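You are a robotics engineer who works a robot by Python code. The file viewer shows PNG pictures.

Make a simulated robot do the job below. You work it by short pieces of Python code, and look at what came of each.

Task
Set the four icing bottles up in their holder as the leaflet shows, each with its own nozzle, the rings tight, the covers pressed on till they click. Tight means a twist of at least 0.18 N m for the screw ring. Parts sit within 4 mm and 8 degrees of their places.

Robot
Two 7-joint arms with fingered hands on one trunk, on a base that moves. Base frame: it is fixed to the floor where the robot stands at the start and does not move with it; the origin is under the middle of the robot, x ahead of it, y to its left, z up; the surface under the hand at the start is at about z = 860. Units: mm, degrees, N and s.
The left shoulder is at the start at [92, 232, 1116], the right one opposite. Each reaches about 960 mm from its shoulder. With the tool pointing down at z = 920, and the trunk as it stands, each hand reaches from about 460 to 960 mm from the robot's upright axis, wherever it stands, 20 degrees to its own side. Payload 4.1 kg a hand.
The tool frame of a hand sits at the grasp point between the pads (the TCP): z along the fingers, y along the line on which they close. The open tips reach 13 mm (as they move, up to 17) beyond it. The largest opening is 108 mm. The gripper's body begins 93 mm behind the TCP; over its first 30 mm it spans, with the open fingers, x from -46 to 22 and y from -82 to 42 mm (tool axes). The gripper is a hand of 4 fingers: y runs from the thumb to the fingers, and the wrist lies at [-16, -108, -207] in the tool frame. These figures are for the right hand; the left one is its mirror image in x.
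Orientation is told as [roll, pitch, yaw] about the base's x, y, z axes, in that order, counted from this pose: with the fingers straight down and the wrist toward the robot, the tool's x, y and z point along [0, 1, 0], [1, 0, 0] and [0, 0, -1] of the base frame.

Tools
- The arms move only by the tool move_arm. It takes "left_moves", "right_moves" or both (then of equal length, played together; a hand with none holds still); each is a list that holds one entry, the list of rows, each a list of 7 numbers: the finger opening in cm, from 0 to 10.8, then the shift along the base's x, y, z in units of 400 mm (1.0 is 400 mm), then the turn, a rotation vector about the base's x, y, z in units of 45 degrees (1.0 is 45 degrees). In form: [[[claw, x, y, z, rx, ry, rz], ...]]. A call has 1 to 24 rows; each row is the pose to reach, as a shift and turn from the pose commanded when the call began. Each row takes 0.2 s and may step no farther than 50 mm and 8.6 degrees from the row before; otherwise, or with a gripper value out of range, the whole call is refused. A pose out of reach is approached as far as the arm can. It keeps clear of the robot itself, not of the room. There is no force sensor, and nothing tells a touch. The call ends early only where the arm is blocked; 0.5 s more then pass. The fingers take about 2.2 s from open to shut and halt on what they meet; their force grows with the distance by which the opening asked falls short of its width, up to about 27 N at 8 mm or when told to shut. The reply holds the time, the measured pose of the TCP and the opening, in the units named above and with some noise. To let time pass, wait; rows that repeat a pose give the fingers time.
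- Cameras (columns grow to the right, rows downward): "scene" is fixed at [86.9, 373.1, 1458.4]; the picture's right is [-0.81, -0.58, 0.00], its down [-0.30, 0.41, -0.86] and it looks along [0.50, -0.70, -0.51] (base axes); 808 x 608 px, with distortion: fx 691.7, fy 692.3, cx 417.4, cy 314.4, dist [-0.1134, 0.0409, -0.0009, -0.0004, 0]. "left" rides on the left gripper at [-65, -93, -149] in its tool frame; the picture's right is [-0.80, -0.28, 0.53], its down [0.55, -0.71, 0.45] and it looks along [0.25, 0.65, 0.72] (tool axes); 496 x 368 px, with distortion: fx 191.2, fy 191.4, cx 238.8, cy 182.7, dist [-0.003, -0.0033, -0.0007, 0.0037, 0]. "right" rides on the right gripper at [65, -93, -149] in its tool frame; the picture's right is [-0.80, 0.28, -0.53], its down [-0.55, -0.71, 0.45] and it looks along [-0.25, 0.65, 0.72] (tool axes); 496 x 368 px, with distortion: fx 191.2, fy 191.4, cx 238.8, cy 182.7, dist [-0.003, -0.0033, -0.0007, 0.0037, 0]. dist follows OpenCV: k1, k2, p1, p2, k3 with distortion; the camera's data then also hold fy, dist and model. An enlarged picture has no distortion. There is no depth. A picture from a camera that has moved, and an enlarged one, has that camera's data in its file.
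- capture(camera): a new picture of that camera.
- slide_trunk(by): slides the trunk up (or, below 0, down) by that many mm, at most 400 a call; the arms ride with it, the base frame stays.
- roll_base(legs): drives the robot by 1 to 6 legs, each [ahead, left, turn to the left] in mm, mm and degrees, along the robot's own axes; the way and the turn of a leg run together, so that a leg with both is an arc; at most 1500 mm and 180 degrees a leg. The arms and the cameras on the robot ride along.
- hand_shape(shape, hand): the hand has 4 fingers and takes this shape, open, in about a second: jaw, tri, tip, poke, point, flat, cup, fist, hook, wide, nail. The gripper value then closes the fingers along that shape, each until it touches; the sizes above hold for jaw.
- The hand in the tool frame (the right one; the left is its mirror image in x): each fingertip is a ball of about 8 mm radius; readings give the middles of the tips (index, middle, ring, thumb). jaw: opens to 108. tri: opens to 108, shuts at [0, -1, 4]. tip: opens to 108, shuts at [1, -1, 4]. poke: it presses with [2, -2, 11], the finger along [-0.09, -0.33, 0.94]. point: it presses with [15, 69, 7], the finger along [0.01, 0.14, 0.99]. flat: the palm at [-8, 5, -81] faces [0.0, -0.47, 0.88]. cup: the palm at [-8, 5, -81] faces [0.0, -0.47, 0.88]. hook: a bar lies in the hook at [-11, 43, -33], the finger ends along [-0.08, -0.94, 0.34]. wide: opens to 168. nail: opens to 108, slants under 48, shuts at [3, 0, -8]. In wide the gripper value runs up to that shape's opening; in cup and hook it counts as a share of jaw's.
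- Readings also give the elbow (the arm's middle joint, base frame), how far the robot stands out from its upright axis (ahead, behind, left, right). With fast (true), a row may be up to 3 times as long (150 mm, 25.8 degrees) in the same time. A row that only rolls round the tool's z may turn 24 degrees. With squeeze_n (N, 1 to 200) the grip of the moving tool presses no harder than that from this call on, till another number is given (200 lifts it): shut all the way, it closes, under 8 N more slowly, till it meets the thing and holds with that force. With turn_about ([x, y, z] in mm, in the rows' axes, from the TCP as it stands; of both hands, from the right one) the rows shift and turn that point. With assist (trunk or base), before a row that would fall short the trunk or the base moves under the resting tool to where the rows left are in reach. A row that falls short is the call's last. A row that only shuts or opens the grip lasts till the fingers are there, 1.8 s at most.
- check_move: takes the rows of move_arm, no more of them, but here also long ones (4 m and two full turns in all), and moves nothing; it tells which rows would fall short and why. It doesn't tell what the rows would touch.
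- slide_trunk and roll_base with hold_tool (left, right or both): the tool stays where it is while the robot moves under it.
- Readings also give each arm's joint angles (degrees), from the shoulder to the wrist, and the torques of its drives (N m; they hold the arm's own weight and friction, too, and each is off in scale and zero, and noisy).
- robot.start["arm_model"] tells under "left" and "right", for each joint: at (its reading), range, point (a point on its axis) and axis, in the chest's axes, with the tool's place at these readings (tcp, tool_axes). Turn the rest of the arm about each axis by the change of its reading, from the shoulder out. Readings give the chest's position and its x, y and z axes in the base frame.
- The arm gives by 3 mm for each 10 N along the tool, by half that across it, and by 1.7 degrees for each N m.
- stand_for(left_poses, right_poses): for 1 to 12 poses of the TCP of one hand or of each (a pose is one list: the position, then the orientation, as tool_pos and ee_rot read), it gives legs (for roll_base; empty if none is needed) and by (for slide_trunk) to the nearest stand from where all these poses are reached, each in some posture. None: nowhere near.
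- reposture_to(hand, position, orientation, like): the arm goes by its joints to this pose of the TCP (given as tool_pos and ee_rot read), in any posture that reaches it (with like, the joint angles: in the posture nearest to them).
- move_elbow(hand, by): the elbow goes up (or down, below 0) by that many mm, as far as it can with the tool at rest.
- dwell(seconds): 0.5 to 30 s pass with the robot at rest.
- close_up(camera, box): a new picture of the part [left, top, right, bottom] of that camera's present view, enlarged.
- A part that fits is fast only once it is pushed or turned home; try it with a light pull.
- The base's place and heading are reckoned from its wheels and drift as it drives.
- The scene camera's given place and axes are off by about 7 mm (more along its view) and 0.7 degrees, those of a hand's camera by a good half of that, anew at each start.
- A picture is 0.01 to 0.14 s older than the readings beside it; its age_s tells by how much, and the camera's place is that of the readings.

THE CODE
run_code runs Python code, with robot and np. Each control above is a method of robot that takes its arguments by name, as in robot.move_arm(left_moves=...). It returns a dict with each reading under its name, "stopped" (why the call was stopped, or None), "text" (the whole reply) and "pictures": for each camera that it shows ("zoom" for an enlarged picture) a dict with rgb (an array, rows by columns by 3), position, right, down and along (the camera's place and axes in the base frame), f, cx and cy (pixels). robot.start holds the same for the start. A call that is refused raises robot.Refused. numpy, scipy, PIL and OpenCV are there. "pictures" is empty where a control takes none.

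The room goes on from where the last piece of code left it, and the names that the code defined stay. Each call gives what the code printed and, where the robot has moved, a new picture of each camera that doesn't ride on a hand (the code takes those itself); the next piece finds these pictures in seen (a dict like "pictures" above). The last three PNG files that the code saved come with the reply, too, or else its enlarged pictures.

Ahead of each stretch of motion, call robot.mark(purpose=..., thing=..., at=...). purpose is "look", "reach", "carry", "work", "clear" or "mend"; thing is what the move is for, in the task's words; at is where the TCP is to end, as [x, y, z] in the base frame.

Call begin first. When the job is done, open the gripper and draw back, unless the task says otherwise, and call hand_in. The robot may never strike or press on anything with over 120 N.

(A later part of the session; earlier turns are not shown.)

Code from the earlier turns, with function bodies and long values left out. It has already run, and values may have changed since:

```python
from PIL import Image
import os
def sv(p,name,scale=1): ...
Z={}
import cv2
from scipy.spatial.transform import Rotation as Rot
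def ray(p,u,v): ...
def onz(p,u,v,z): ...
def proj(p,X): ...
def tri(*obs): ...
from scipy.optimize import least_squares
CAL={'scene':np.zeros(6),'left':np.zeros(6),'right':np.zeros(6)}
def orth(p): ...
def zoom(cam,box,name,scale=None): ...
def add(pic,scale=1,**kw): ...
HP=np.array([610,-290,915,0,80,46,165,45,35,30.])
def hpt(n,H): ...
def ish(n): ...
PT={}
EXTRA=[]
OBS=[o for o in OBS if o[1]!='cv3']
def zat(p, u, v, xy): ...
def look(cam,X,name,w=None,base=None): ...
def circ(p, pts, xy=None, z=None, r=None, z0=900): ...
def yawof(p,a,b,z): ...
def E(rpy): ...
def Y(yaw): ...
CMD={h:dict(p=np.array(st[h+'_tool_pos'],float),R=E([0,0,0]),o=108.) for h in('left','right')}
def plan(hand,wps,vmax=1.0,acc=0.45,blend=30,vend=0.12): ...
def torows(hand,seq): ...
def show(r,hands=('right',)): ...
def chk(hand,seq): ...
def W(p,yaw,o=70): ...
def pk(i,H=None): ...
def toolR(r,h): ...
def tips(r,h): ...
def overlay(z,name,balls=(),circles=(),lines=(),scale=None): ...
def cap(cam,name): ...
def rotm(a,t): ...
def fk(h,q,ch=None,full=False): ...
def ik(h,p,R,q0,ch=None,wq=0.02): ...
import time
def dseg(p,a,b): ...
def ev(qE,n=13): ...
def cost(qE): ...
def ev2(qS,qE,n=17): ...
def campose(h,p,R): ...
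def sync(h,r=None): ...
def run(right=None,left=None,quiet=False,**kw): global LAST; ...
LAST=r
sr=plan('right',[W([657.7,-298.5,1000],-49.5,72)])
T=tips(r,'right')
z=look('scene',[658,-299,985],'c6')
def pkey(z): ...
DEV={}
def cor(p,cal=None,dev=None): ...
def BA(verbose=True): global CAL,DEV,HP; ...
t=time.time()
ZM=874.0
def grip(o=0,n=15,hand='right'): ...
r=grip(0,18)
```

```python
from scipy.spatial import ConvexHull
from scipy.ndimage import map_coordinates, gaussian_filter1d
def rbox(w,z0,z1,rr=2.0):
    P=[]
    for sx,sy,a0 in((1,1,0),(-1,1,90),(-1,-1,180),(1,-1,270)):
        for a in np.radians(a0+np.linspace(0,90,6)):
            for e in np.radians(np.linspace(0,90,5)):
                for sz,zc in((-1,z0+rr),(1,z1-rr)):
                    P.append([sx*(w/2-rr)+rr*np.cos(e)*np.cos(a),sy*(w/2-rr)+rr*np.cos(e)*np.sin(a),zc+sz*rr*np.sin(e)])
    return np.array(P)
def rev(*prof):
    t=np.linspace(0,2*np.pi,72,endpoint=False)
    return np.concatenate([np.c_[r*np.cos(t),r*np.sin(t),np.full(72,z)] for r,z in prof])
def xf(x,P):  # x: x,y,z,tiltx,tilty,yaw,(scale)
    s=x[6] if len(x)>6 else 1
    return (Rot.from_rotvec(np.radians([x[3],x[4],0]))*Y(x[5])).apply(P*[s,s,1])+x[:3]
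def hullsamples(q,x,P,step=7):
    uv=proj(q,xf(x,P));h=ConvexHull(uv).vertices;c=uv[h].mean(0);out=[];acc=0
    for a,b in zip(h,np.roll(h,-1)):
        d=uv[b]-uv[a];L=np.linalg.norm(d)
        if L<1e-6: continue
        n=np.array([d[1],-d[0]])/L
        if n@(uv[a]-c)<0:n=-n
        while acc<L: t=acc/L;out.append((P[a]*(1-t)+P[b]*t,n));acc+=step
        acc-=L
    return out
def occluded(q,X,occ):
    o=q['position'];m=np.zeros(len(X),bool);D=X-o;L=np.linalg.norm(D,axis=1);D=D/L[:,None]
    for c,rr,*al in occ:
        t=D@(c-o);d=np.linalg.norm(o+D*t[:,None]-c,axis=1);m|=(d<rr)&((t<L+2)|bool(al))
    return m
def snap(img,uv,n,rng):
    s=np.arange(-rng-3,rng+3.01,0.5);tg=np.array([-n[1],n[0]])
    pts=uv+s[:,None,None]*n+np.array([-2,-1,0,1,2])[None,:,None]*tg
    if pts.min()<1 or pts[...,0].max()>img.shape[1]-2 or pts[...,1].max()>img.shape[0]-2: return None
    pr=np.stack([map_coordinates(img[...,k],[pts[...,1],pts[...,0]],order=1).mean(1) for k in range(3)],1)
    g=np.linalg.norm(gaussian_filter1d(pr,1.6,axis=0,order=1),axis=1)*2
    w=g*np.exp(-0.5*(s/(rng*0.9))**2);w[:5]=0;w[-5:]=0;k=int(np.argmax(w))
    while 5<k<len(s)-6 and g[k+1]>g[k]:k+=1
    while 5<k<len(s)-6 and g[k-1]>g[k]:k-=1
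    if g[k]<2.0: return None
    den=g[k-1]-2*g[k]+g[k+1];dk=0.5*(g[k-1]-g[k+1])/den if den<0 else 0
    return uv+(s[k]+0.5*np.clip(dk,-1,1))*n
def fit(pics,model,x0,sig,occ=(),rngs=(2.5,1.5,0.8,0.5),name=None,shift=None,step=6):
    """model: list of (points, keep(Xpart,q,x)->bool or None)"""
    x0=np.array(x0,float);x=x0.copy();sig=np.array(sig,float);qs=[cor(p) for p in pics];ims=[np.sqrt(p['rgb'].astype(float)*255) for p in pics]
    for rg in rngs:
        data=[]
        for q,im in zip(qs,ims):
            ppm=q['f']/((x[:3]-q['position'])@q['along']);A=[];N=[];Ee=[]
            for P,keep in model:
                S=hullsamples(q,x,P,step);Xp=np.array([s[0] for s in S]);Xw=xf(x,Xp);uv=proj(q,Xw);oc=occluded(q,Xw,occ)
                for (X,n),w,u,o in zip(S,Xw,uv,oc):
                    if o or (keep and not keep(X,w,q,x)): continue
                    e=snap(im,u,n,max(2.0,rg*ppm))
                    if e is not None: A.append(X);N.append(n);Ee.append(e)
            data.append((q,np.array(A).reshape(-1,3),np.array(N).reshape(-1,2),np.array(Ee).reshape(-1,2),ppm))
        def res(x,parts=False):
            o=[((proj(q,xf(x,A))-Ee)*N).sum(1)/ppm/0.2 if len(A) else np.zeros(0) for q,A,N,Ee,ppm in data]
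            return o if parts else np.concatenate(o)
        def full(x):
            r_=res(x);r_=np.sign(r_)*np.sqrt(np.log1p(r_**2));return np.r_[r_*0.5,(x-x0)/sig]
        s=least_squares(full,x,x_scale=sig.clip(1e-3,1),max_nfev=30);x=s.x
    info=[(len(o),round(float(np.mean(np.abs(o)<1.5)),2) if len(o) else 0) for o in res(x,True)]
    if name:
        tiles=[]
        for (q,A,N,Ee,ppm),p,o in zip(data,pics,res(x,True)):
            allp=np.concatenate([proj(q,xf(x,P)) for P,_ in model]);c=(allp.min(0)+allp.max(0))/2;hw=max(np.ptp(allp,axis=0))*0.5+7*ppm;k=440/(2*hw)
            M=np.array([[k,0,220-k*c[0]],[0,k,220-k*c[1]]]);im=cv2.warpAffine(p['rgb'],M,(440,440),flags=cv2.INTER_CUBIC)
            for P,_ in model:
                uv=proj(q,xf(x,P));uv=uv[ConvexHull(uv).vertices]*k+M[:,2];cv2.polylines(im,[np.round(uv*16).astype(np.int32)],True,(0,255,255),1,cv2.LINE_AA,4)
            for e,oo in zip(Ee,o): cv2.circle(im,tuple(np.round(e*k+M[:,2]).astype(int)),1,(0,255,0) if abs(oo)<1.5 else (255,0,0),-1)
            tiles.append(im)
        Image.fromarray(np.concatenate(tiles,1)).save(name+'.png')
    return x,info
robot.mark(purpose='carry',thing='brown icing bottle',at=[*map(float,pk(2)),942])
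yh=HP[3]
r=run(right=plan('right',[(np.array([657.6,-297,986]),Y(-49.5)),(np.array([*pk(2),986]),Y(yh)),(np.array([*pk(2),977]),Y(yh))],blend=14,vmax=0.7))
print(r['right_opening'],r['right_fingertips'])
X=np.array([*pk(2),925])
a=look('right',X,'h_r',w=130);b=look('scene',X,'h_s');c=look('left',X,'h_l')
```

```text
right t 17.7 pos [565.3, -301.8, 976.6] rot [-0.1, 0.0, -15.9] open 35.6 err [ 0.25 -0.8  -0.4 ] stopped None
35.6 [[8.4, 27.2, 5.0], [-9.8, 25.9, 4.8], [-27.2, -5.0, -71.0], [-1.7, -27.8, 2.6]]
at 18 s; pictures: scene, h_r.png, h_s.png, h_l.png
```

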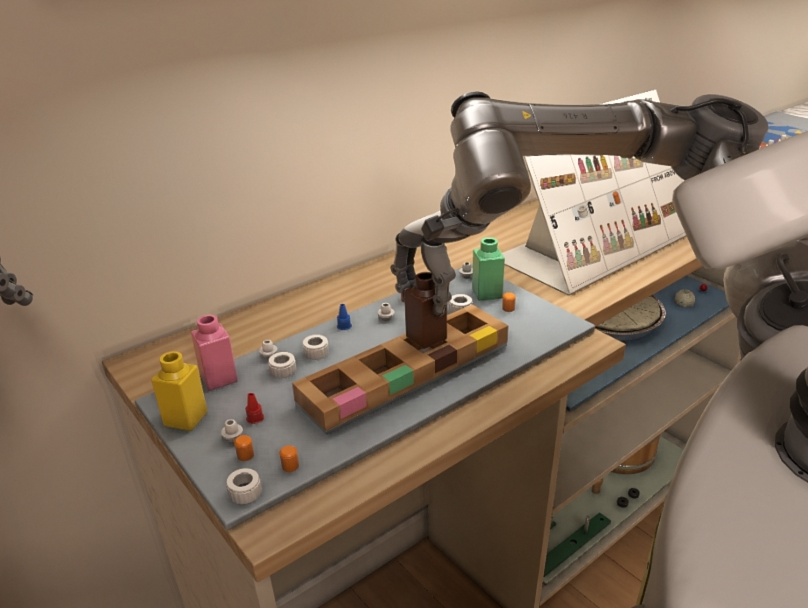

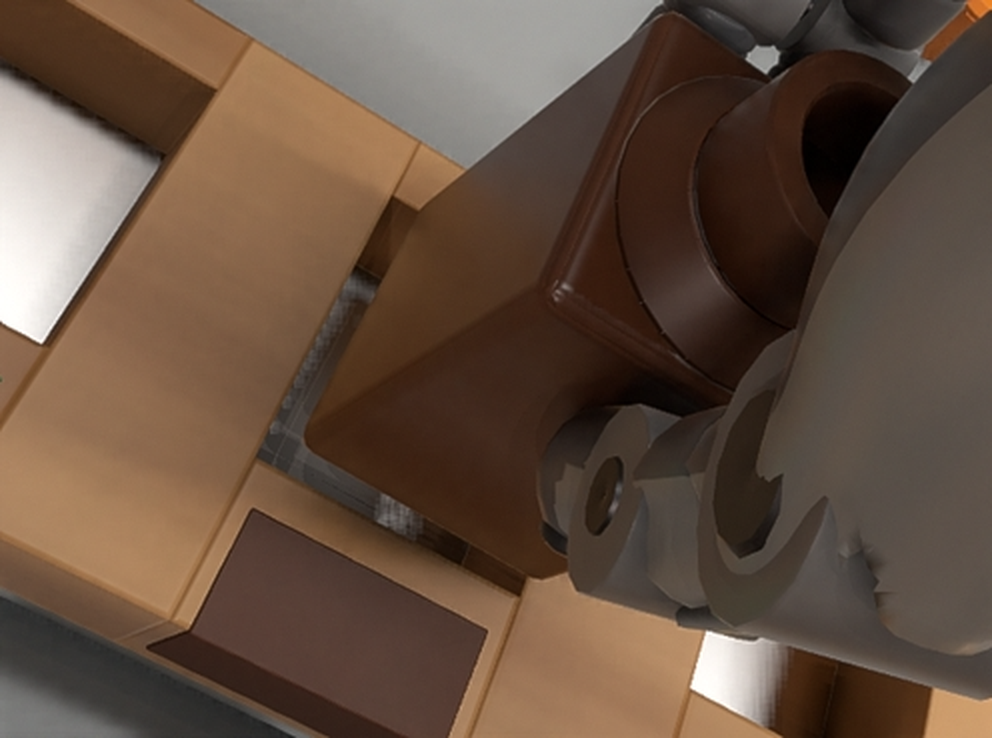

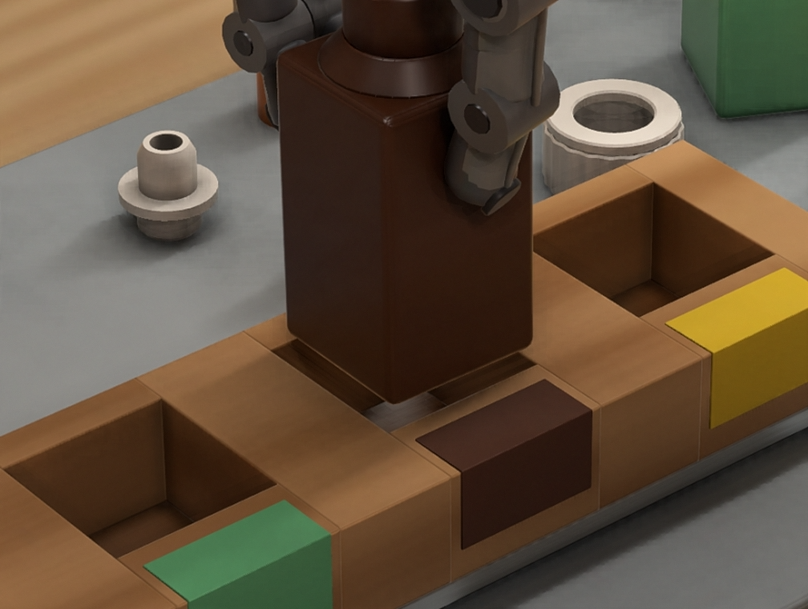

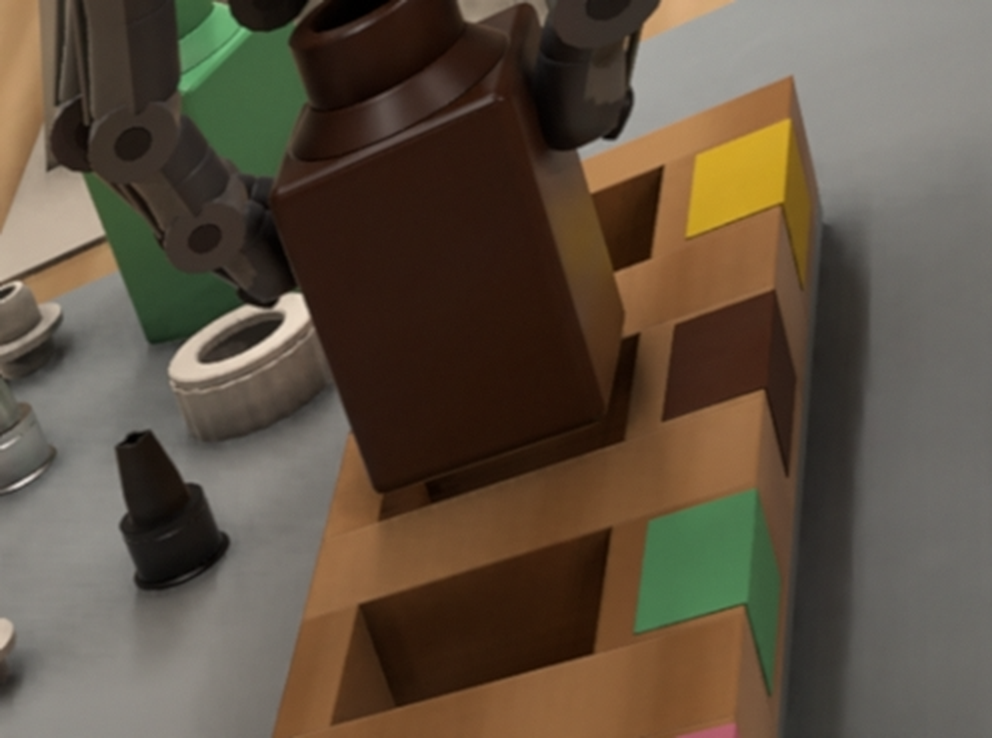

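```python
add('h_r',2,p1FR=(217,90),p1NR=(44,345),p2FL=(392,196),p2NL=(257,457),p2NR=(520,597),p3NL=(691,689))
add('h_l',2,p1FL=(331,726),p1FR=(359,605),p1NR=(611,528),p1NL=(595,652),p2FL=(378,521),p2NL=(625,441),p2NR=(640,333),p3NR=(664,165),p3NL=(653,259),NR=(792,75))
add('h_s',cp4=(167,142),ring4=(614,113))
OBS=[o for o in OBS if not(o[0]=='c1' and o[1]=='p2NL')]
BA()
def fing(r,h='right'):
    T=np.array(r[h+'_fingertips']);Rt=toolR(r,h);p=np.array(r[h+'_tool_pos']);o=[]
    for t in T[:2]:
        for d,rr in(((0,0,0),9.5),((0,4,-6),10),((0,8,-13),12),((0,14,-23),12),((0,20,-33),13),((0,22,-48),13)): o.append((p+Rt@(t+d),rr))
    for d,rr in(((0,0,0),10.5),((0,-3,-8),11),((0,-5,-17),14),((0,-7,-30),13),((0,-9,-45),17),((0,-9,-62),19),((0,-9,-80),21)): o.append((p+Rt@(T[3]+d),rr))
    return o
BOT=[(rbox(43,0,77,2.0),None)]
x,info=fit([a,b,c],BOT,[*pk(2),915.6,0,0,-16.5,1],[3,3,3,2,2,3,.05],occ=fing(r),name='fit')
print(x,info,'width',43*x[6],'offset',x[:2]-pk(2),x[5]-HP[3])
```

```text
scene [ 1.6   2.7   3.75 -0.73 -0.37  0.77]
left [-1.59  4.04 -5.53 -0.27  0.32  0.4 ]
right [ 1.43 -2.14  6.44 -0.13  0.13 -0.17]
HP [ 575.38 -263.62  909.98  -16.09   77.66   45.3   159.13   45.61   33.61   29.98] 
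sd [1.94 1.96 2.46 0.09 0.11 0.07 1.65 1.26 1.77 0.1  0.11 0.09 1.05 1.18 1.74 0.11 0.1  0.09 0.65 0.67 1.86 0.1  0.14 0.09 0.29 0.14 0.16 0.21]
{'black': [632.8, -381.2, 912.2], 'blue': [728.4, -309.5, 911.8], 'brown': [657.1, -296.9, 972.2], 'cp1': [668.8, -25.0, 899.3], 'cp2': [764.4, -180.4, 898.9], 'cp4': [686.4, -364.1, 898.7], 'cv1': [631.7, -12.3, 898.1], 'cv2': [573.4, -31.4, 898.4], 'cv4': [539.2, -500.5, 899.8], 'pink': [782.4, -99.2, 972.6], 'red': [676.3, -69.3, 912.5], 'ring1': [585.4, 30.9, 893.4], 'ring2': [722.0, -167.3, 892.9], 'ring3': [713.6, -228.6, 893.0], 'ring4': [601.7, -452.3, 893.7], 'yel': [750.8, -14.2, 971.8]}
left [-0.09  0.08 -0.06 -0.1  -0.03 -0.01]
left [-0.05  0.06 -0.    0.03  0.02  0.02]
left [ 0.11 -0.08  0.03  0.04  0.03  0.02]
right [-0.1  -0.14 -0.02  0.05 -0.02 -0.04]
right [ 0.04  0.05  0.01 -0.04 -0.01  0.01]
right [ 0.23  0.17  0.16 -0.02  0.05 -0.03]
right [-0.14 -0.12 -0.11 -0.   -0.01  0.04]
rms 0.8856115720066697
[('h2', 'p1NR', array([2.3, 1.6]))]
[ 564.56 -303.22  913.97    0.39    1.    -17.8     1.  ] [(89, 0.8), (134, 0.81), (94, 0.73)] width 42.925365655083745 offset [-0.06 -2.3 ] -1.7068532913293737
at 18 s; pictures: fit.png
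```

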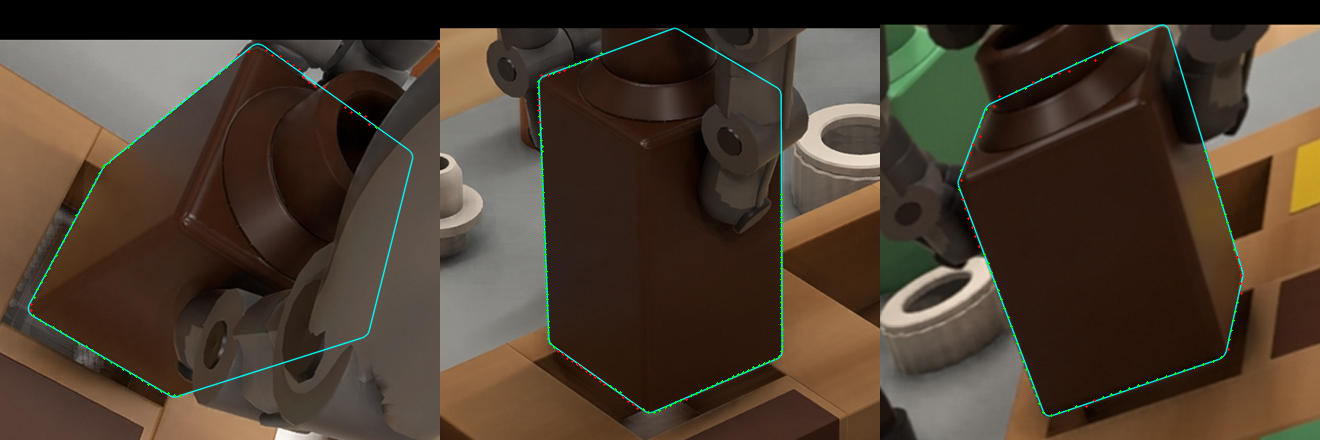

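```python
def corr(x,tgt,yaw=None,kt=1.0,h='right'):
    c=CMD[h]; Rt=Rot.from_rotvec(np.radians([x[3],x[4],0])*kt)
    dR=(Y(yaw-x[5]) if yaw is not None else Y(0))*Rt.inv()
    return np.array(tgt,float)+dR.apply(c['p']-x[:3]),dR*c['R']
def seq(*rows,o=None,h='right'):
    return [(np.array(p,float),R,CMD[h]['o'] if o is None else o) for p,R in rows]
def dz(z): return np.array([0,0,z],float)
p,R=corr(x,[*pk(2),0],HP[3])
r=run(right=seq(*[(p+dz(z),R) for z in(913.5,912,908,902,894,887,882,879.5)]))
print(r['right_joint torques'])
X=np.array([*pk(2),930]);a=look('right',X,'h_r',w=130);b=look('scene',X,'h_s');c=look('left',X,'h_l')
BOT=[(rbox(43,0,77,2.0),lambda X,w,q,x:w[2]>914 and X[2]<75.5)]
x2,info=fit([a,b,c],BOT+[(rev((14,84),(14,98.3)),lambda X,w,q,x:X[2]>90)],[*pk(2),880,0,0,HP[3]],[3,3,3,2,2,3],occ=fing(r),name='fit');print(x2,info,x2[:2]-pk(2))
os.remove('h_r.png');os.remove('h_l.png')
```

```text
right t 19.8 pos [563.2, -299.2, 943.9] rot [0.0, -0.9, -14.5] open 35.6 err [-0.73 -0.91  1.39] stopped None
[16.34, 5.38, 10.17, -2.83, 0.26, -0.48, 0.34]
[ 564.8  -301.89  881.1    -1.     -0.47  -16.16] [(28, 0.18), (53, 0.89), (40, 0.72)] [ 0.18 -0.97]
at 20 s; pictures: scene, h_s.png, fit.png
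```

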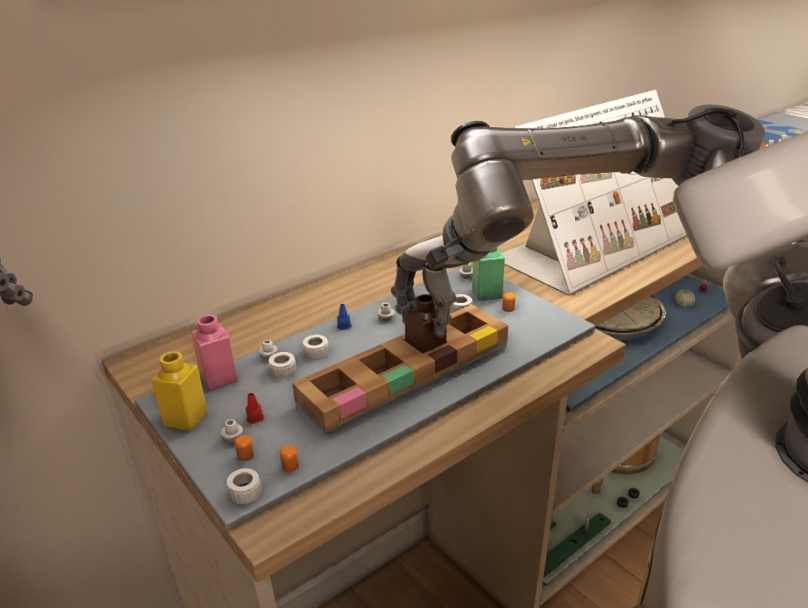

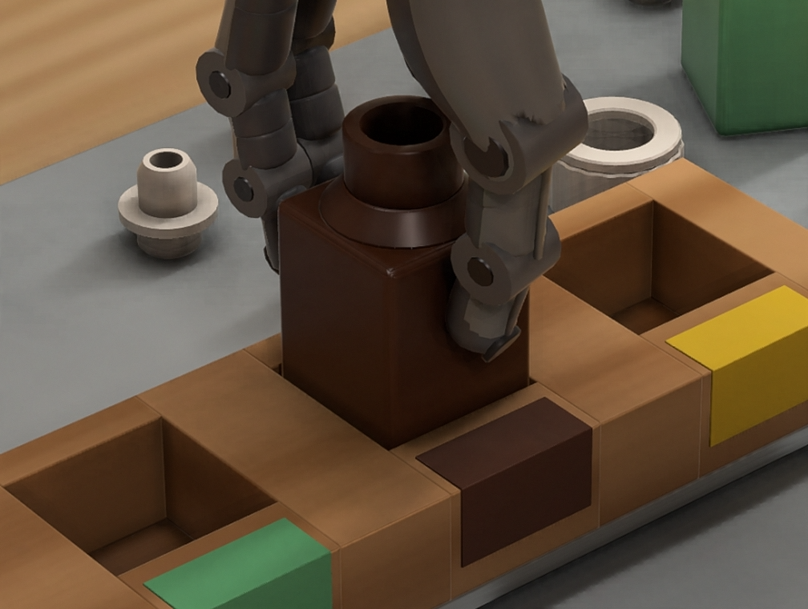

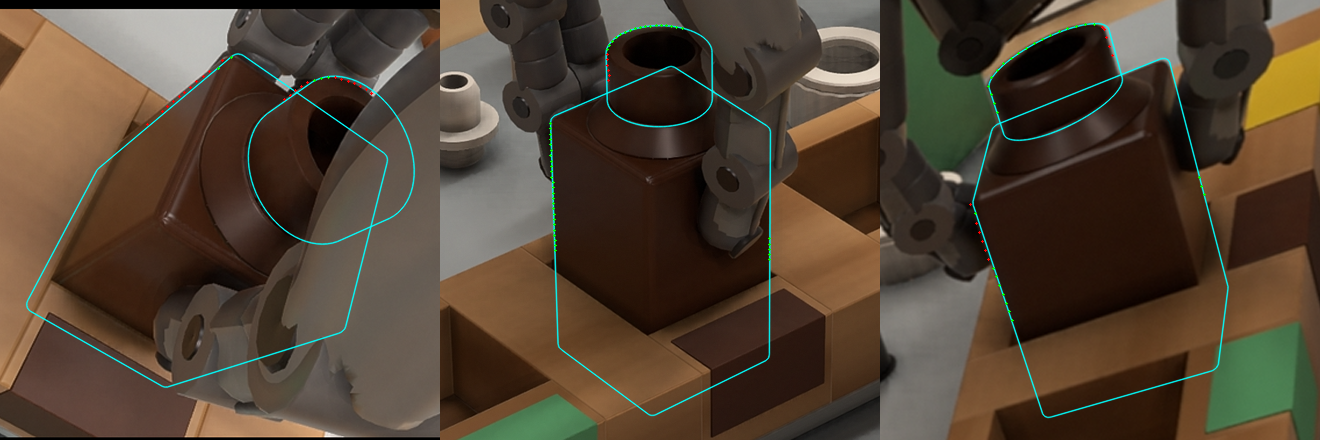

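```python
def measure_bottle(xy,yaw,cams=('scene',),name='fit',z0=None,r=None):
    z0=ZM if z0 is None else z0
    X=np.array([*xy,z0+50]);pics=[look(c,X,'t_'+c,w=(130 if c=='right' else (160 if c=='scene' else None))) for c in cams]
    for c in cams: os.remove('t_'+c+'.png')
    M=[(rbox(43,0,77,2.0),lambda X,w,q,x:X[2]<75.5),(rev((13.8,84),(13.8,98.3)),lambda X,w,q,x:X[2]>88)]
    return fit(pics,M,[*xy,z0,0,0,yaw],[3,3,.5,.01,.01,3],occ=fing(r or LAST),name=name)
robot.mark(purpose='clear',thing='brown icing bottle',at=[563,-299,1002])
c=CMD['right'];run(right=[(c['p'],c['R'],62)],quiet=True)
robot.mark(purpose='reach',thing='green icing bottle',at=[594,-525,936])
sr=plan('right',[(np.array([563,-299,1008.]),Y(yh),62),W([594,-525,1010],-45,66),W([594,-525,995],-45,66)],blend=18);print(chk('right',sr)[:100])
r=run(right=sr);print(r['right_joint angles'])
print(measure_bottle([594,-525],-45.2,('right','scene')))
```

```text
every row is in reach
right fingertips at the last pose, as now bent (base frame): [[628.0, -546.0, 
right t 24.7 pos [594.0, -524.9, 995.6] rot [0.0, 0.1, -44.7] open 66.6 err [0.  0.1 0.6] stopped None
[71.7, 95.0, -60.9, 96.0, -109.7, 79.8, -114.5]
(array([ 594.56, -524.98,  873.1 ,    0.  ,   -0.  ,  -43.6 ]), [(95, 0.35), (116, 0.97)])
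at 25 s; pictures: scene, fit.png
```

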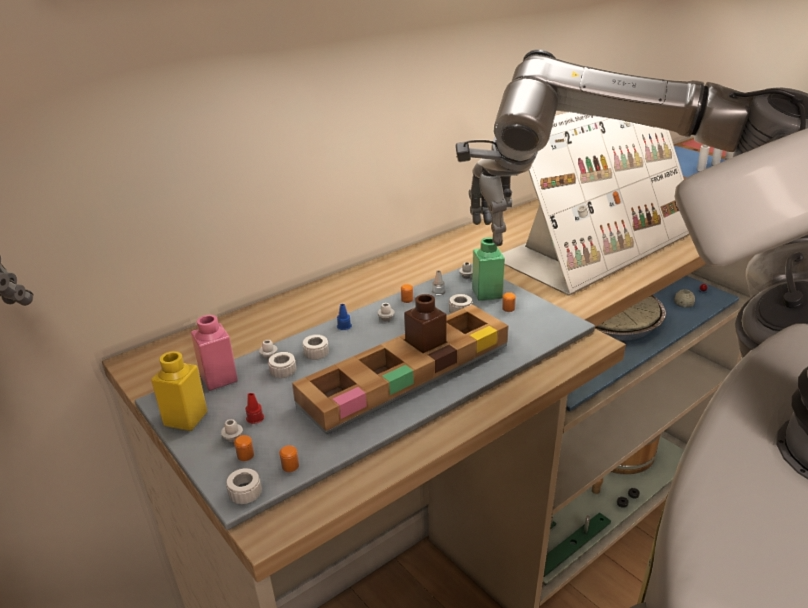

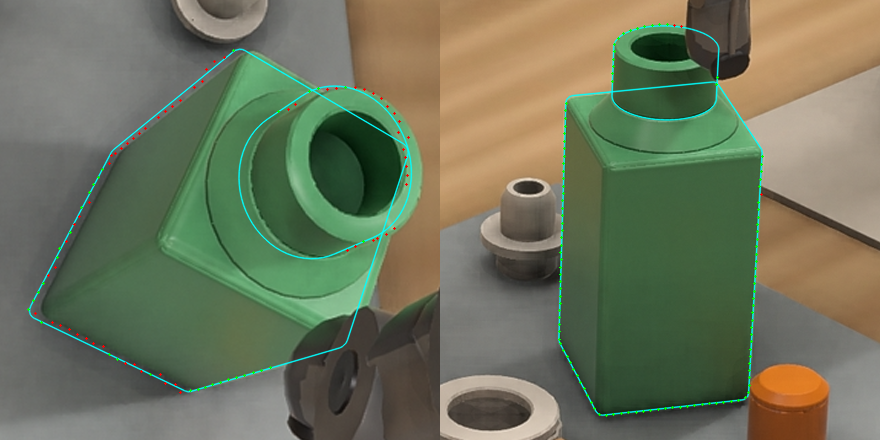

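```python
print(measure_bottle([595,-528],-45,('right',)))
print(r['chest position'],r['chest axes'],r['robot x, y, heading'])
a=look('right',[610,-460,895],'c7',w=170)
b=look('scene',[610,-480,900],'c8',w=150)
```

```text
(array([ 593.8 , -526.64,  873.83,    0.  ,   -0.  ,  -44.03]), [(101, 0.76)])
[4.3, -1.7, 1095.0] [[1.0, 0.0, -0.0041], [0.0, 1.0, 0.0007], [0.0041, -0.0007, 1.0]] [-3.1, 3.2, 0.1]
at 25 s; pictures: fit.png, c7.png, c8.png
```

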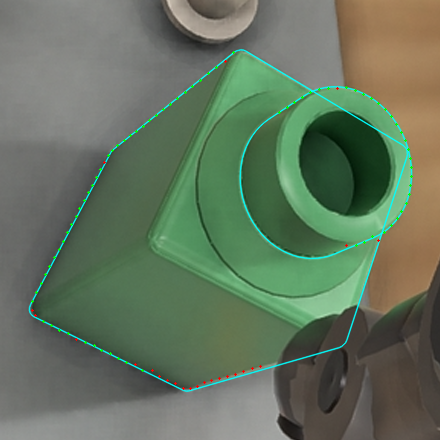

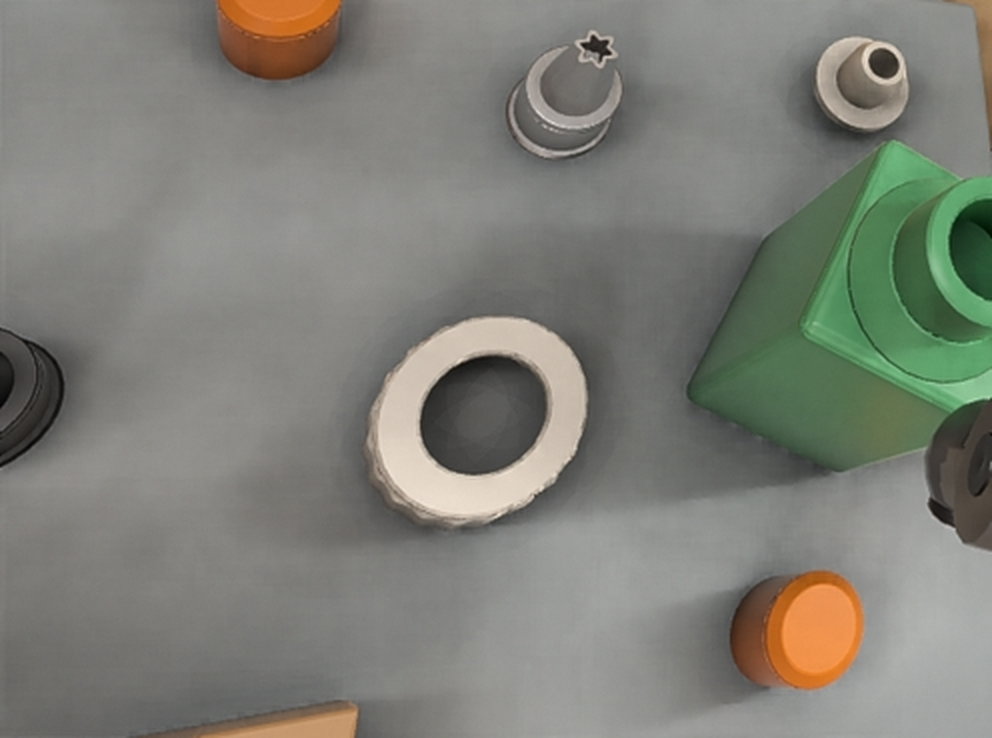

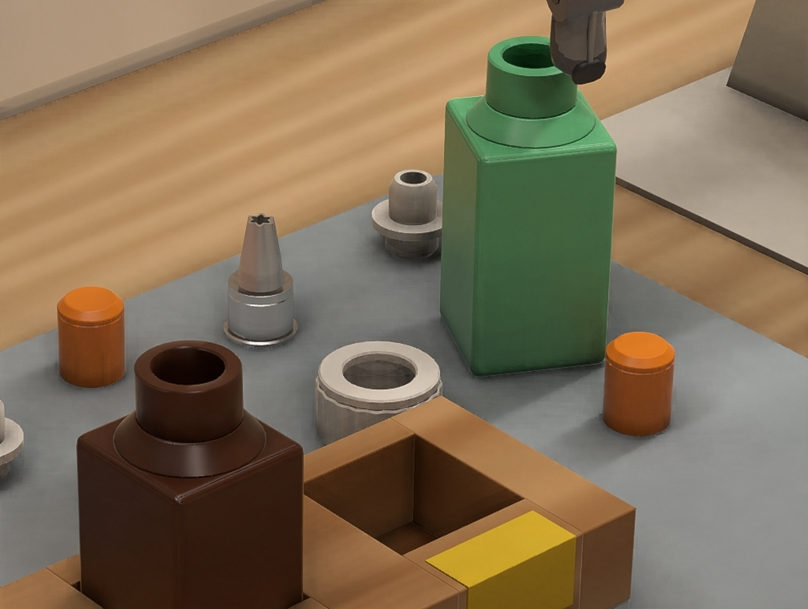

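```python
add('c7',2,silver=(597,49),cp3=(883,63),ring4=(484,415),cv4=(821,625),FR=(358,707))
add('c8',silver=(261,218),cp3=(412,177),ring4=(379,371),cv4=(640,344),cv3=(91,300),FR=(441,396),NR=(635,508))
BA()
def hoverfit(i,r,zb=915):
    X=np.array([*pk(i),930]);pics=[look('right',X,'t1',w=130),look('scene',X,'t2'),look('left',X,'t3')]
    for n in('t1','t2','t3'): os.remove(n+'.png')
    x,info=fit(pics,[(rbox(43,0,77,2.0),lambda X,w,q,x:X[2]<75.5)],[*pk(i),zb,0,0,HP[3]],[3,3,3,2,2,3],occ=fing(r),name='fit',rngs=(3,2,1,0.6))
    print(x,info,'offset',x[:2]-pk(i),x[5]-HP[3]);return x
def fetch_bottle(xy,yaw,i,name,lift,via=()):
    robot.mark(purpose='reach',thing=name,at=[*map(float,xy),936])
    run(right=plan('right',[W([*xy,936],yaw,62)],vmax=0.6))
    r=grip(0,18)
    robot.mark(purpose='carry',thing=name,at=[*map(float,pk(i)),942])
    sr=plan('right',[(np.array([*xy,lift]),Y(yaw))]+list(via)+[(np.array([*pk(i),max(lift,990)]),Y(HP[3])),(np.array([*pk(i),978]),Y(HP[3]))],blend=18,vmax=0.85)
    t=chk('right',sr);assert t.startswith('every'),t
    r=run(right=sr);print(r['right_joint angles']);return hoverfit(i,r)
x=fetch_bottle([594,-526.3],-44,1,'green icing bottle',1058)
```

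```text
scene [ 2.81  0.1   2.45 -0.78 -0.44  0.67]
left [-2.96  3.8  -6.53 -0.38  0.42  0.3 ]
right [ 0.45 -3.79  2.95 -0.04  0.46 -0.29]
HP [ 575.65 -264.25  911.66  -15.97   77.73   45.4   159.34   45.62   33.71   30.1 ] 
sd [1.73 1.96 2.2  0.09 0.09 0.07 1.66 1.25 1.69 0.1  0.11 0.09 1.05 1.23 1.7  0.1  0.11 0.08 0.65 0.66 1.9  0.08 0.12 0.08 0.24 0.13 0.15 0.21]
{'black': [633.8, -382.3, 913.6], 'blue': [729.0, -310.0, 913.3], 'brown': [657.8, -297.5, 973.9], 'cp1': [669.0, -25.4, 900.4], 'cp2': [765.0, -180.8, 900.2], 'cp3': [657.3, -558.8, 900.1], 'cp4': [686.7, -364.3, 904.0], 'cv1': [631.9, -12.8, 899.3], 'cv2': [573.3, -31.9, 899.7], 'cv4': [541.1, -503.7, 900.1], 'pink': [782.6, -99.2, 974.2], 'red': [676.5, -69.6, 913.8], 'ring1': [585.5, 30.3, 894.4], 'ring2': [722.4, -167.6, 894.3], 'ring3': [714.0, -229.1, 894.5], 'ring4': [602.5, -453.7, 895.9], 'silver': [667.2, -485.1, 914.0], 'yel': [750.9, -14.3, 973.2]}
left [-0.08 -0.15 -0.06 -0.02 -0.04 -0.07]
left [-0.01  0.74 -0.05 -0.12  0.13  0.17]
left [ 0.04 -0.39  0.07  0.11 -0.03 -0.04]
right [ 0.2   0.27  0.16 -0.07  0.03 -0.09]
right [ 0.23  0.3   0.42 -0.04  0.06 -0.08]
right [ -0.59  -0.79 -10.91  -0.    -0.1    0.1 ]
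right [-0.29 -0.08 -0.1   0.01 -0.07  0.03]
right [0.38 0.06 0.54 0.1  0.12 0.02]
rms 2.076187419278154
[('c8', 'ring4', array([ 0.3, -3.6])), ('h2', 'p1NR', array([2.5, 1.6])), ('h_r', 'p1FR', array([-5.5, -4.4])), ('h_r', 'p1NR', array([ 1.5, -7.2])), ('h_r', 'p2FL', array([-5.4,  0.3])), ('h_r', 'p2NR', array([0.9, 7.7])), ('h_r', 'p3NL', array([ 2.2, 13.3])), ('h_s', 'cp4', array([-1.2,  6.8])), ('h_s', 'ring4', array([-0.4, 12.9])), ('r3', 'cp4', array([ 1.4, -2.6]))]
right t 25.9 pos [594.0, -527.1, 939.0] rot [-0.1, 0.2, -44.2] open 62.0 err [ 0.  -0.8  3. ] stopped None
right t 27.6 pos [593.2, -527.3, 938.4] rot [-0.1, 0.2, -44.3] open 37.7 err [-0.8 -1.   2.4] stopped None
right t 31.8 pos [586.1, -227.5, 979.4] rot [-0.3, 0.0, -16.2] open 37.6 err [-0.24 -0.62  1.4 ] stopped None
[81.7, 70.5, -60.5, 114.6, -113.1, 89.7, -103.2]
[ 584.71 -226.79  914.84    0.33    1.02  -15.15] [(30, 0.8), (129, 0.91), (74, 0.39)] offset [-1.63  0.09] 0.8221353687170634
at 32 s; pictures: scene, fit.png
```

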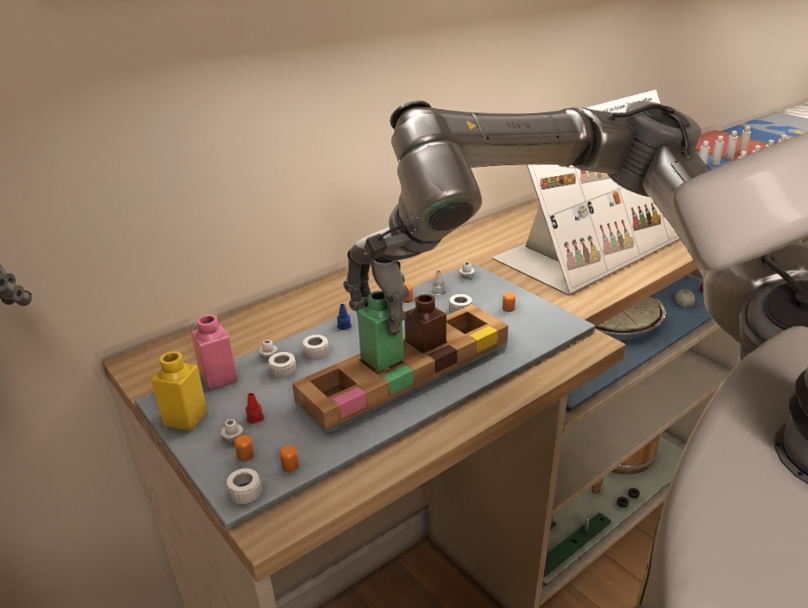

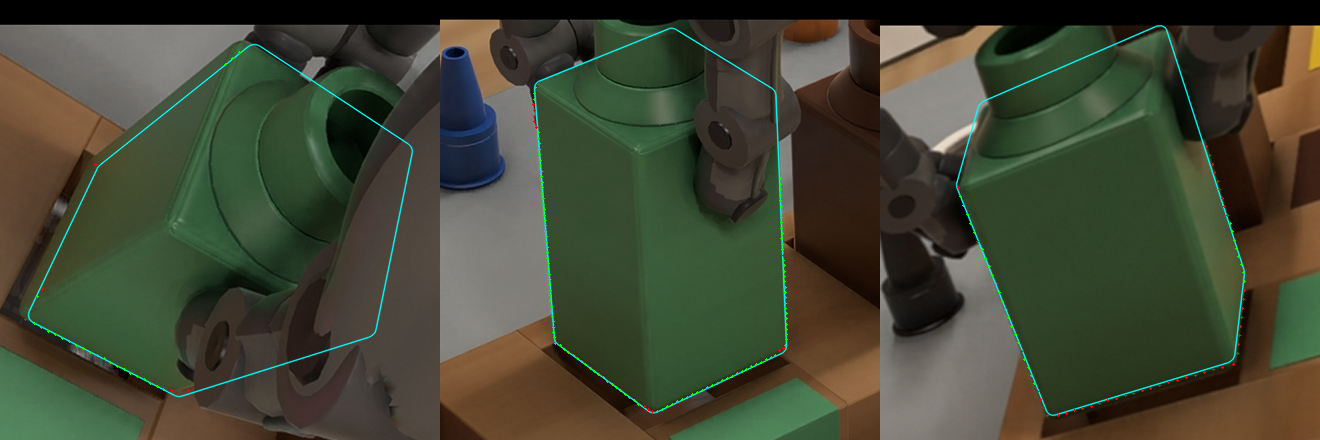

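```python
OBS=[o for o in OBS if o[0] not in('h_r','h_s','h_l')]
_n=[0]
def add(pic,scale=1,**kw):
    _n[0]+=1;nm=f'{pic}#{_n[0]}';Z[nm]=Z[pic]
    for n,(u,v) in kw.items(): OBS.append((nm,n,(u+.5)/scale-.5,(v+.5)/scale-.5))
DEV={};BA()
x=hoverfit(1,LAST)
look('right',[*pk(1),912],'c9',w=150);look('left',[*pk(0),912],'c10');
```

```text
scene [ 1.35  2.73  0.29 -0.71 -0.35  0.81]
left [-2.57  4.   -7.4  -0.27  0.26  0.43]
right [ 1.09 -2.45  4.21 -0.12  0.21 -0.15]
HP [ 575.15 -263.45  910.36  -16.13   77.89   45.48  159.63   45.79   33.74   30.05] 
sd [1.75 1.98 2.34 0.09 0.1  0.07 1.66 1.33 1.75 0.11 0.12 0.1  1.08 1.2  1.74 0.1  0.11 0.08 0.68 0.69 1.91 0.08 0.13 0.09 0.26 0.14 0.15 0.21]
{'black': [632.7, -381.6, 912.6], 'blue': [728.7, -309.7, 912.2], 'brown': [657.2, -296.9, 972.7], 'cp1': [669.1, -24.2, 899.6], 'cp2': [764.9, -180.1, 899.3], 'cp3': [655.5, -557.5, 899.7], 'cp4': [686.8, -364.6, 899.0], 'cv1': [631.9, -11.5, 898.4], 'cv2': [573.2, -30.5, 898.7], 'cv4': [539.9, -503.0, 898.9], 'pink': [782.9, -98.7, 973.3], 'red': [676.4, -68.6, 912.9], 'ring1': [585.4, 31.9, 893.6], 'ring2': [722.3, -166.9, 893.3], 'ring3': [713.8, -228.5, 893.4], 'ring4': [601.6, -453.1, 894.0], 'silver': [665.9, -484.5, 913.2], 'yel': [751.3, -13.4, 972.4]}
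left [-0.13  0.04 -0.01 -0.07 -0.04 -0.01]
left [ 0.09  0.02 -0.04  0.04  0.06  0.04]
right [ 0.03  0.01 -0.11  0.    0.01 -0.05]
right [ 0.26  0.11  0.12 -0.04  0.07 -0.02]
right [-0.43  0.03 -0.31 -0.04 -0.11  0.04]
right [ 0.12 -0.21  0.33  0.07  0.03  0.02]
rms 0.8646598643955257
[('h2', 'p1NR', array([2.4, 1.6]))]
[ 584.21 -225.67  913.55    1.26    1.66  -14.63] [(76, 0.38), (129, 0.81), (74, 0.26)] offset [-1.76  0.37] 1.49476023110633
at 32 s; pictures: fit.png, c9.png, c10.png
```

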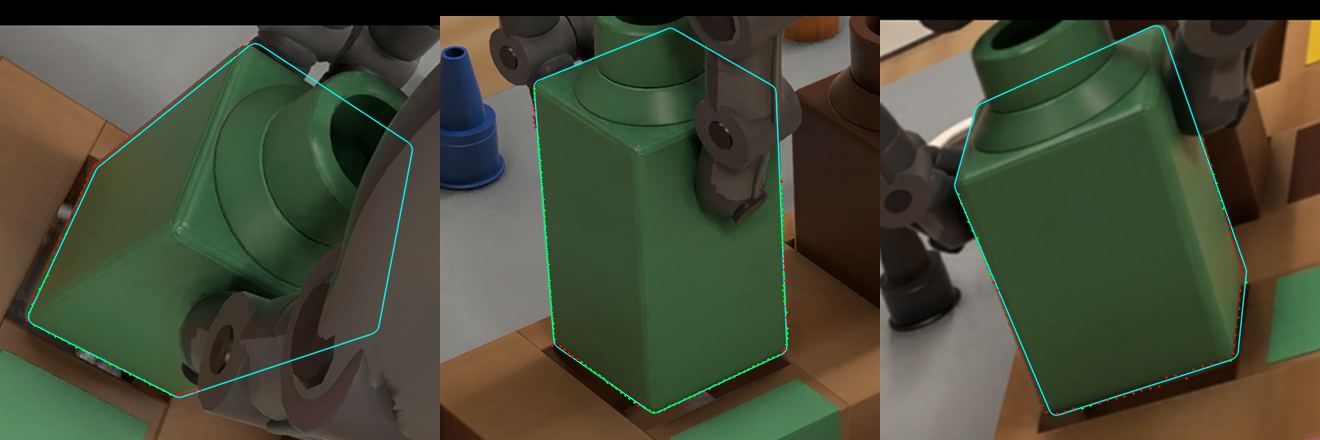

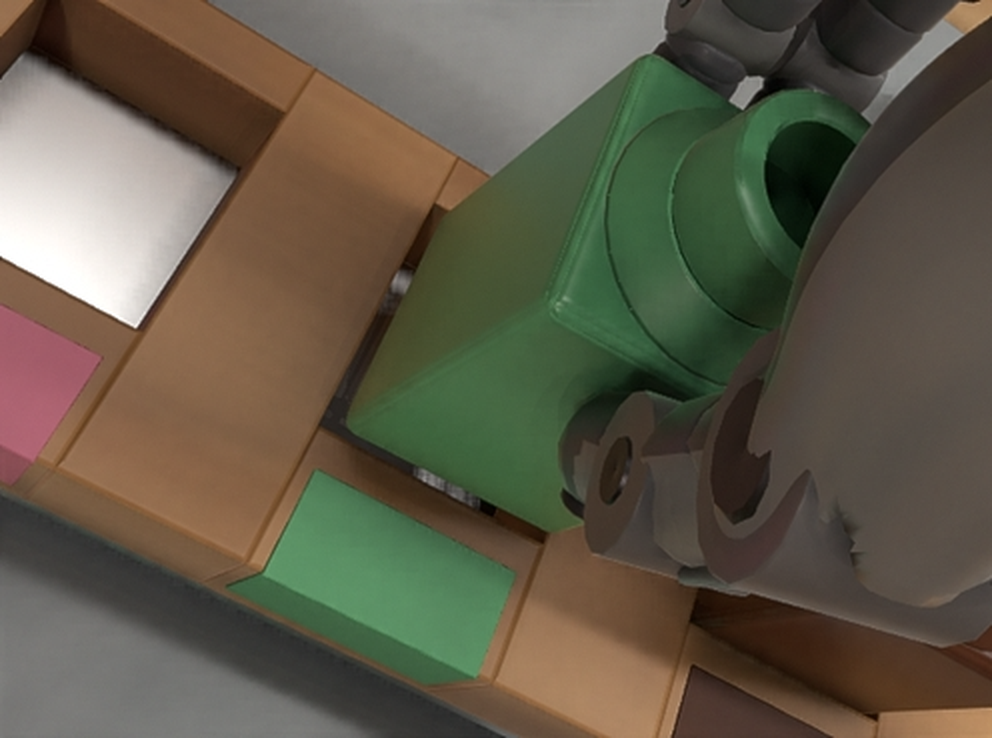

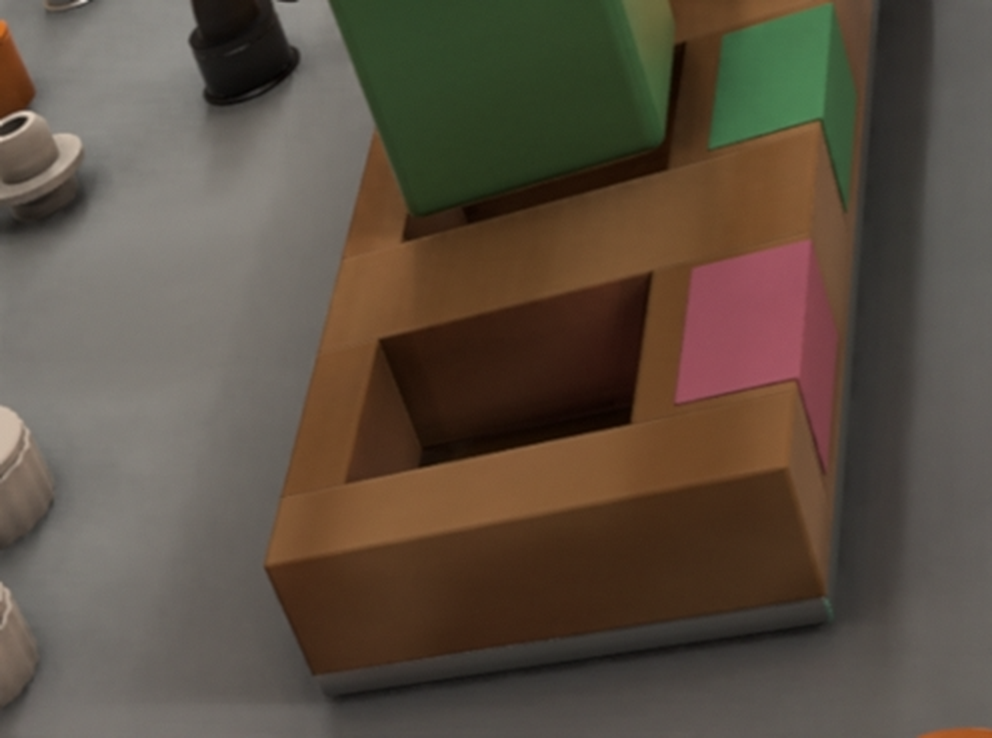

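```python
add('c9',2,p0FR=(286,111),p0NR=(136,328),p1FL=(436,204),p1NL=(317,428),p1NR=(546,542),p2NL=(691,622),p2NR=(877,713))
add('c10',2,FL=(266,567),NL=(788,466),p0FL=(345,483),p0FR=(380,339),p0NR=(653,271),p0NL=(631,424),p1FL=(401,243),p1NL=(667,169),p1NR=(687,42),FLw=(315,675),NLw=(824,597),cp4=(11,125))
BA(False);print(CAL,HP)
def toH(X):
    a=np.radians(HP[3]);d=np.array(X[:2])-HP[:2];return np.array([np.cos(a)*d[0]+np.sin(a)*d[1],-np.sin(a)*d[0]+np.cos(a)*d[1],X[2]-HP[2]])
def frH(v):
    a=np.radians(HP[3]);return np.array([HP[0]+np.cos(a)*v[0]-np.sin(a)*v[1],HP[1]+np.sin(a)*v[0]+np.cos(a)*v[1],HP[2]+v[2]])
for uv in[(286,322),(441,251),(486,288),(328,361),(581,185),(722,119),(769,153),(626,220)]: print(toH(onz(cor(Z['h1']),*uv,HP[2]+.2)))
for uv,t in[((336,442),(328,361)),((489,367),(486,288))]: print(zat(cor(Z['h1']),*uv,onz(cor(Z['h1']),*t,HP[2]+.2))[0]-HP[2])
```

```text
{'scene': array([ 1.17,  2.61, -1.04, -0.73, -0.32,  0.79]), 'left': array([-3.2 ,  4.35, -7.63, -0.29,  0.36,  0.41]), 'right': array([ 1.63, -1.99,  3.95, -0.14,  0.17, -0.12])} [ 574.6  -263.26  910.21  -16.12   78.     45.51  159.84   45.79   33.76   30.05]
[-28.96 136.65   0.2 ]
[-29.28  96.87   0.2 ]
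[-46.41  96.73   0.2 ]
[-45.88 136.88   0.2 ]
[-29.    58.89   0.2 ]
[-28.86  18.99   0.2 ]
[-46.15  18.83   0.2 ]
[-45.93  58.8    0.2 ]
-21.860649802545595
-21.499580191606128
at 32 s; pictures: none, as the robot has not moved
```

```python
ZM=HP[2]-36; ZF=HP[2]-30
def hlines():
    pit,pkk,hl,ne,fa=HP[4:9];L=[]
    L+=[((-ne,hl,0),(fa,hl,0),None),((-ne,-hl,0),(fa,-hl,0),None),((fa,hl,0),(fa,-hl,0),None),((-ne,hl,-30),(fa,hl,-30),(0,1))]
    L+=[((-ne,hl,-30),(-ne,-hl,-30),(-1,0))]
    for i in range(4):
        b=(1.5-i)*pit;h=pkk/2
        L+=[((-29,b+20,.2),(-29,b-20,.2),None),((-29,b+20,.2),(-46,b+20,.2),None),((-29,b-20,.2),(-46,b-20,.2),None),((-46.1,b+20,.2),(-46.1,b-20,.2),None),((-46.1,b+20,-21.8),(-46.1,b-20,-21.8),(-1,0))]
        if i not in FILLED: L+=[((h,b+h,0),(h,b-h,0),None),((-h,b+h,0),(-h,b-h,0),None),((h,b+h,0),(-h,b+h,0),None),((h,b-h,0),(-h,b-h,0),None)]
    return L
FILLED={1,2}
def bocc(): return [(np.array([*pk(i),z]),rr) for i in FILLED for z,rr in((935,30),(950,29),(975,20),(995,15))]
def register(pic,occ=(),sig=(.5,.5,.5,.12,.12,.12),dbg=None):
    k=pkey(pic);d=np.zeros(6);sig=np.array(sig);im=np.sqrt(pic['rgb'].astype(float)*255)
    X=[];Tn=[]
    for a,b,fn in hlines():
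        a,b=frH(a),frH(b)
        if fn is not None and (frH([*fn,0])-frH([0,0,0]))@(pic['position']-a)<30: continue
        n=max(3,int(np.linalg.norm(b-a)/3))
        for t in np.linspace(0.08,0.92,n): X.append(a+(b-a)*t);Tn.append((b-a)/np.linalg.norm(b-a))
    X=np.array(X);Tn=np.array(Tn);q=cor(pic,dev={k:d})
    m=~occluded(q,X,list(occ)+bocc())&((X-q['position'])@q['along']>50);X=X[m];Tn=Tn[m]
    for rg in(2.5,1.5,0.8):
        q=cor(pic,dev={k:d});uv=proj(q,X);t2=proj(q,X+Tn)-uv;t2/=np.linalg.norm(t2,axis=1)[:,None];N=np.c_[t2[:,1],-t2[:,0]]
        ppm=q['f']/((X-q['position'])@q['along'])
        e=[snap(im,u,n,max(1.5,rg*s)) for u,n,s in zip(uv,N,ppm)];ok=np.array([v is not None for v in e])
        if ok.sum()<15: return None
        Ee=np.array([v for v in e if v is not None])
        def res(d): return ((proj(cor(pic,dev={k:d}),X[ok])-Ee)*N[ok]).sum(1)/ppm[ok]/0.2
        def full(d):
            r_=res(d);return np.r_[np.sign(r_)*np.sqrt(np.log1p(r_**2))*0.5,d/sig]
        d=least_squares(full,d,x_scale=sig).x
    DEV[k]=d;return d.round(2),int(ok.sum()),round(float(np.mean(np.abs(res(d))<1.5)),2)
def regall(r,cams=('right','left'),at=None):
    out=[]
    for c in cams:
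        X=frH([-20,70,0]) if c=='left' else (np.array([*(at if at is not None else r['right_tool_pos'])[:2],HP[2]])+[-15,35,0])
        z=look(c,X,'t0',w=150 if c=='left' else 200);os.remove('t0.png');out.append((c,register(z,fing(r))))
    return out
print(regall(LAST));x=hoverfit(1,LAST)
```

```text
[('right', (array([-0.05,  0.21,  1.03, -0.  ,  0.11,  0.03]), 344, 0.78)), ('left', (array([ 1.05, -0.24,  0.71, -0.03,  0.03, -0.04]), 481, 0.55))]
[ 584.22 -225.73  913.51    0.15    0.5   -15.28] [(75, 0.93), (130, 0.85), (75, 0.47)] offset [-1.21  0.06] 0.8419053712223992
at 32 s; pictures: fit.png
```

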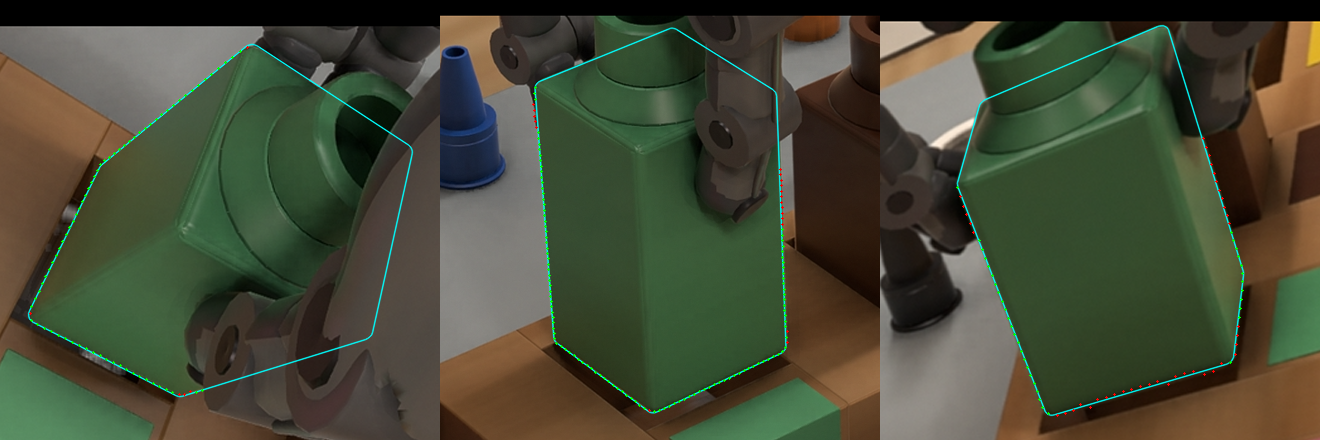

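```python
def lower_bottle(i,x):
    p,R=corr(x,[*pk(i),0],HP[3],kt=0.7)
    z0=min(x[2],914)
    r=run(right=seq(*[(p+dz(z),R) for z in(z0,z0-1.5,908,901,893,886,881.5,ZF-1)]))
    e=r['right_tool_pos'][2]-CMD['right']['p'][2]; assert e<4.5,e
    FILLED.add(i);return r
def release(name,o,at):
    robot.mark(purpose='clear',thing=name,at=[float(v) for v in at]);c=CMD['right'];return run(right=[(c['p'],c['R'],o)],quiet=True)
lower_bottle(1,x)
release('green icing bottle',62,[*pk(1),1005])
robot.mark(purpose='reach',thing='pink icing bottle',at=[783,-99,936])
sr=plan('right',[(np.array([*CMD['right']['p'][:2],1010.]),Y(yh),62),W([782.9,-98.7,1010],-24.2,66),W([782.9,-98.7,995],-24.2,66)],blend=18);t=chk('right',sr);assert t.startswith('every'),t
r=run(right=sr);print(r['right_joint angles'])
print(measure_bottle([782.9,-98.7],-24.2,('scene',),name='fit2'))
xb,info=measure_bottle([782.9,-98.7],-24.2,('right',));print(xb,info)
```

```text
right t 33.9 pos [587.5, -226.6, 945.6] rot [0.3, -0.2, -16.7] open 36.8 err [0.36 0.25 1.88] stopped None
right t 38.5 pos [783.5, -98.7, 996.3] rot [0.1, -0.1, -24.0] open 64.9 err [0.6 0.  1.3] stopped None
[92.6, 37.6, -65.6, 64.4, -121.1, 87.7, -112.3]
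(array([783.21, -97.92, 874.27,   0.  ,  -0.  , -22.82]), [(129, 0.94)])
[783.52 -97.89 874.57  -0.     0.   -23.11] [(100, 0.89)]
at 39 s; pictures: scene, fit2.png, fit.png
```

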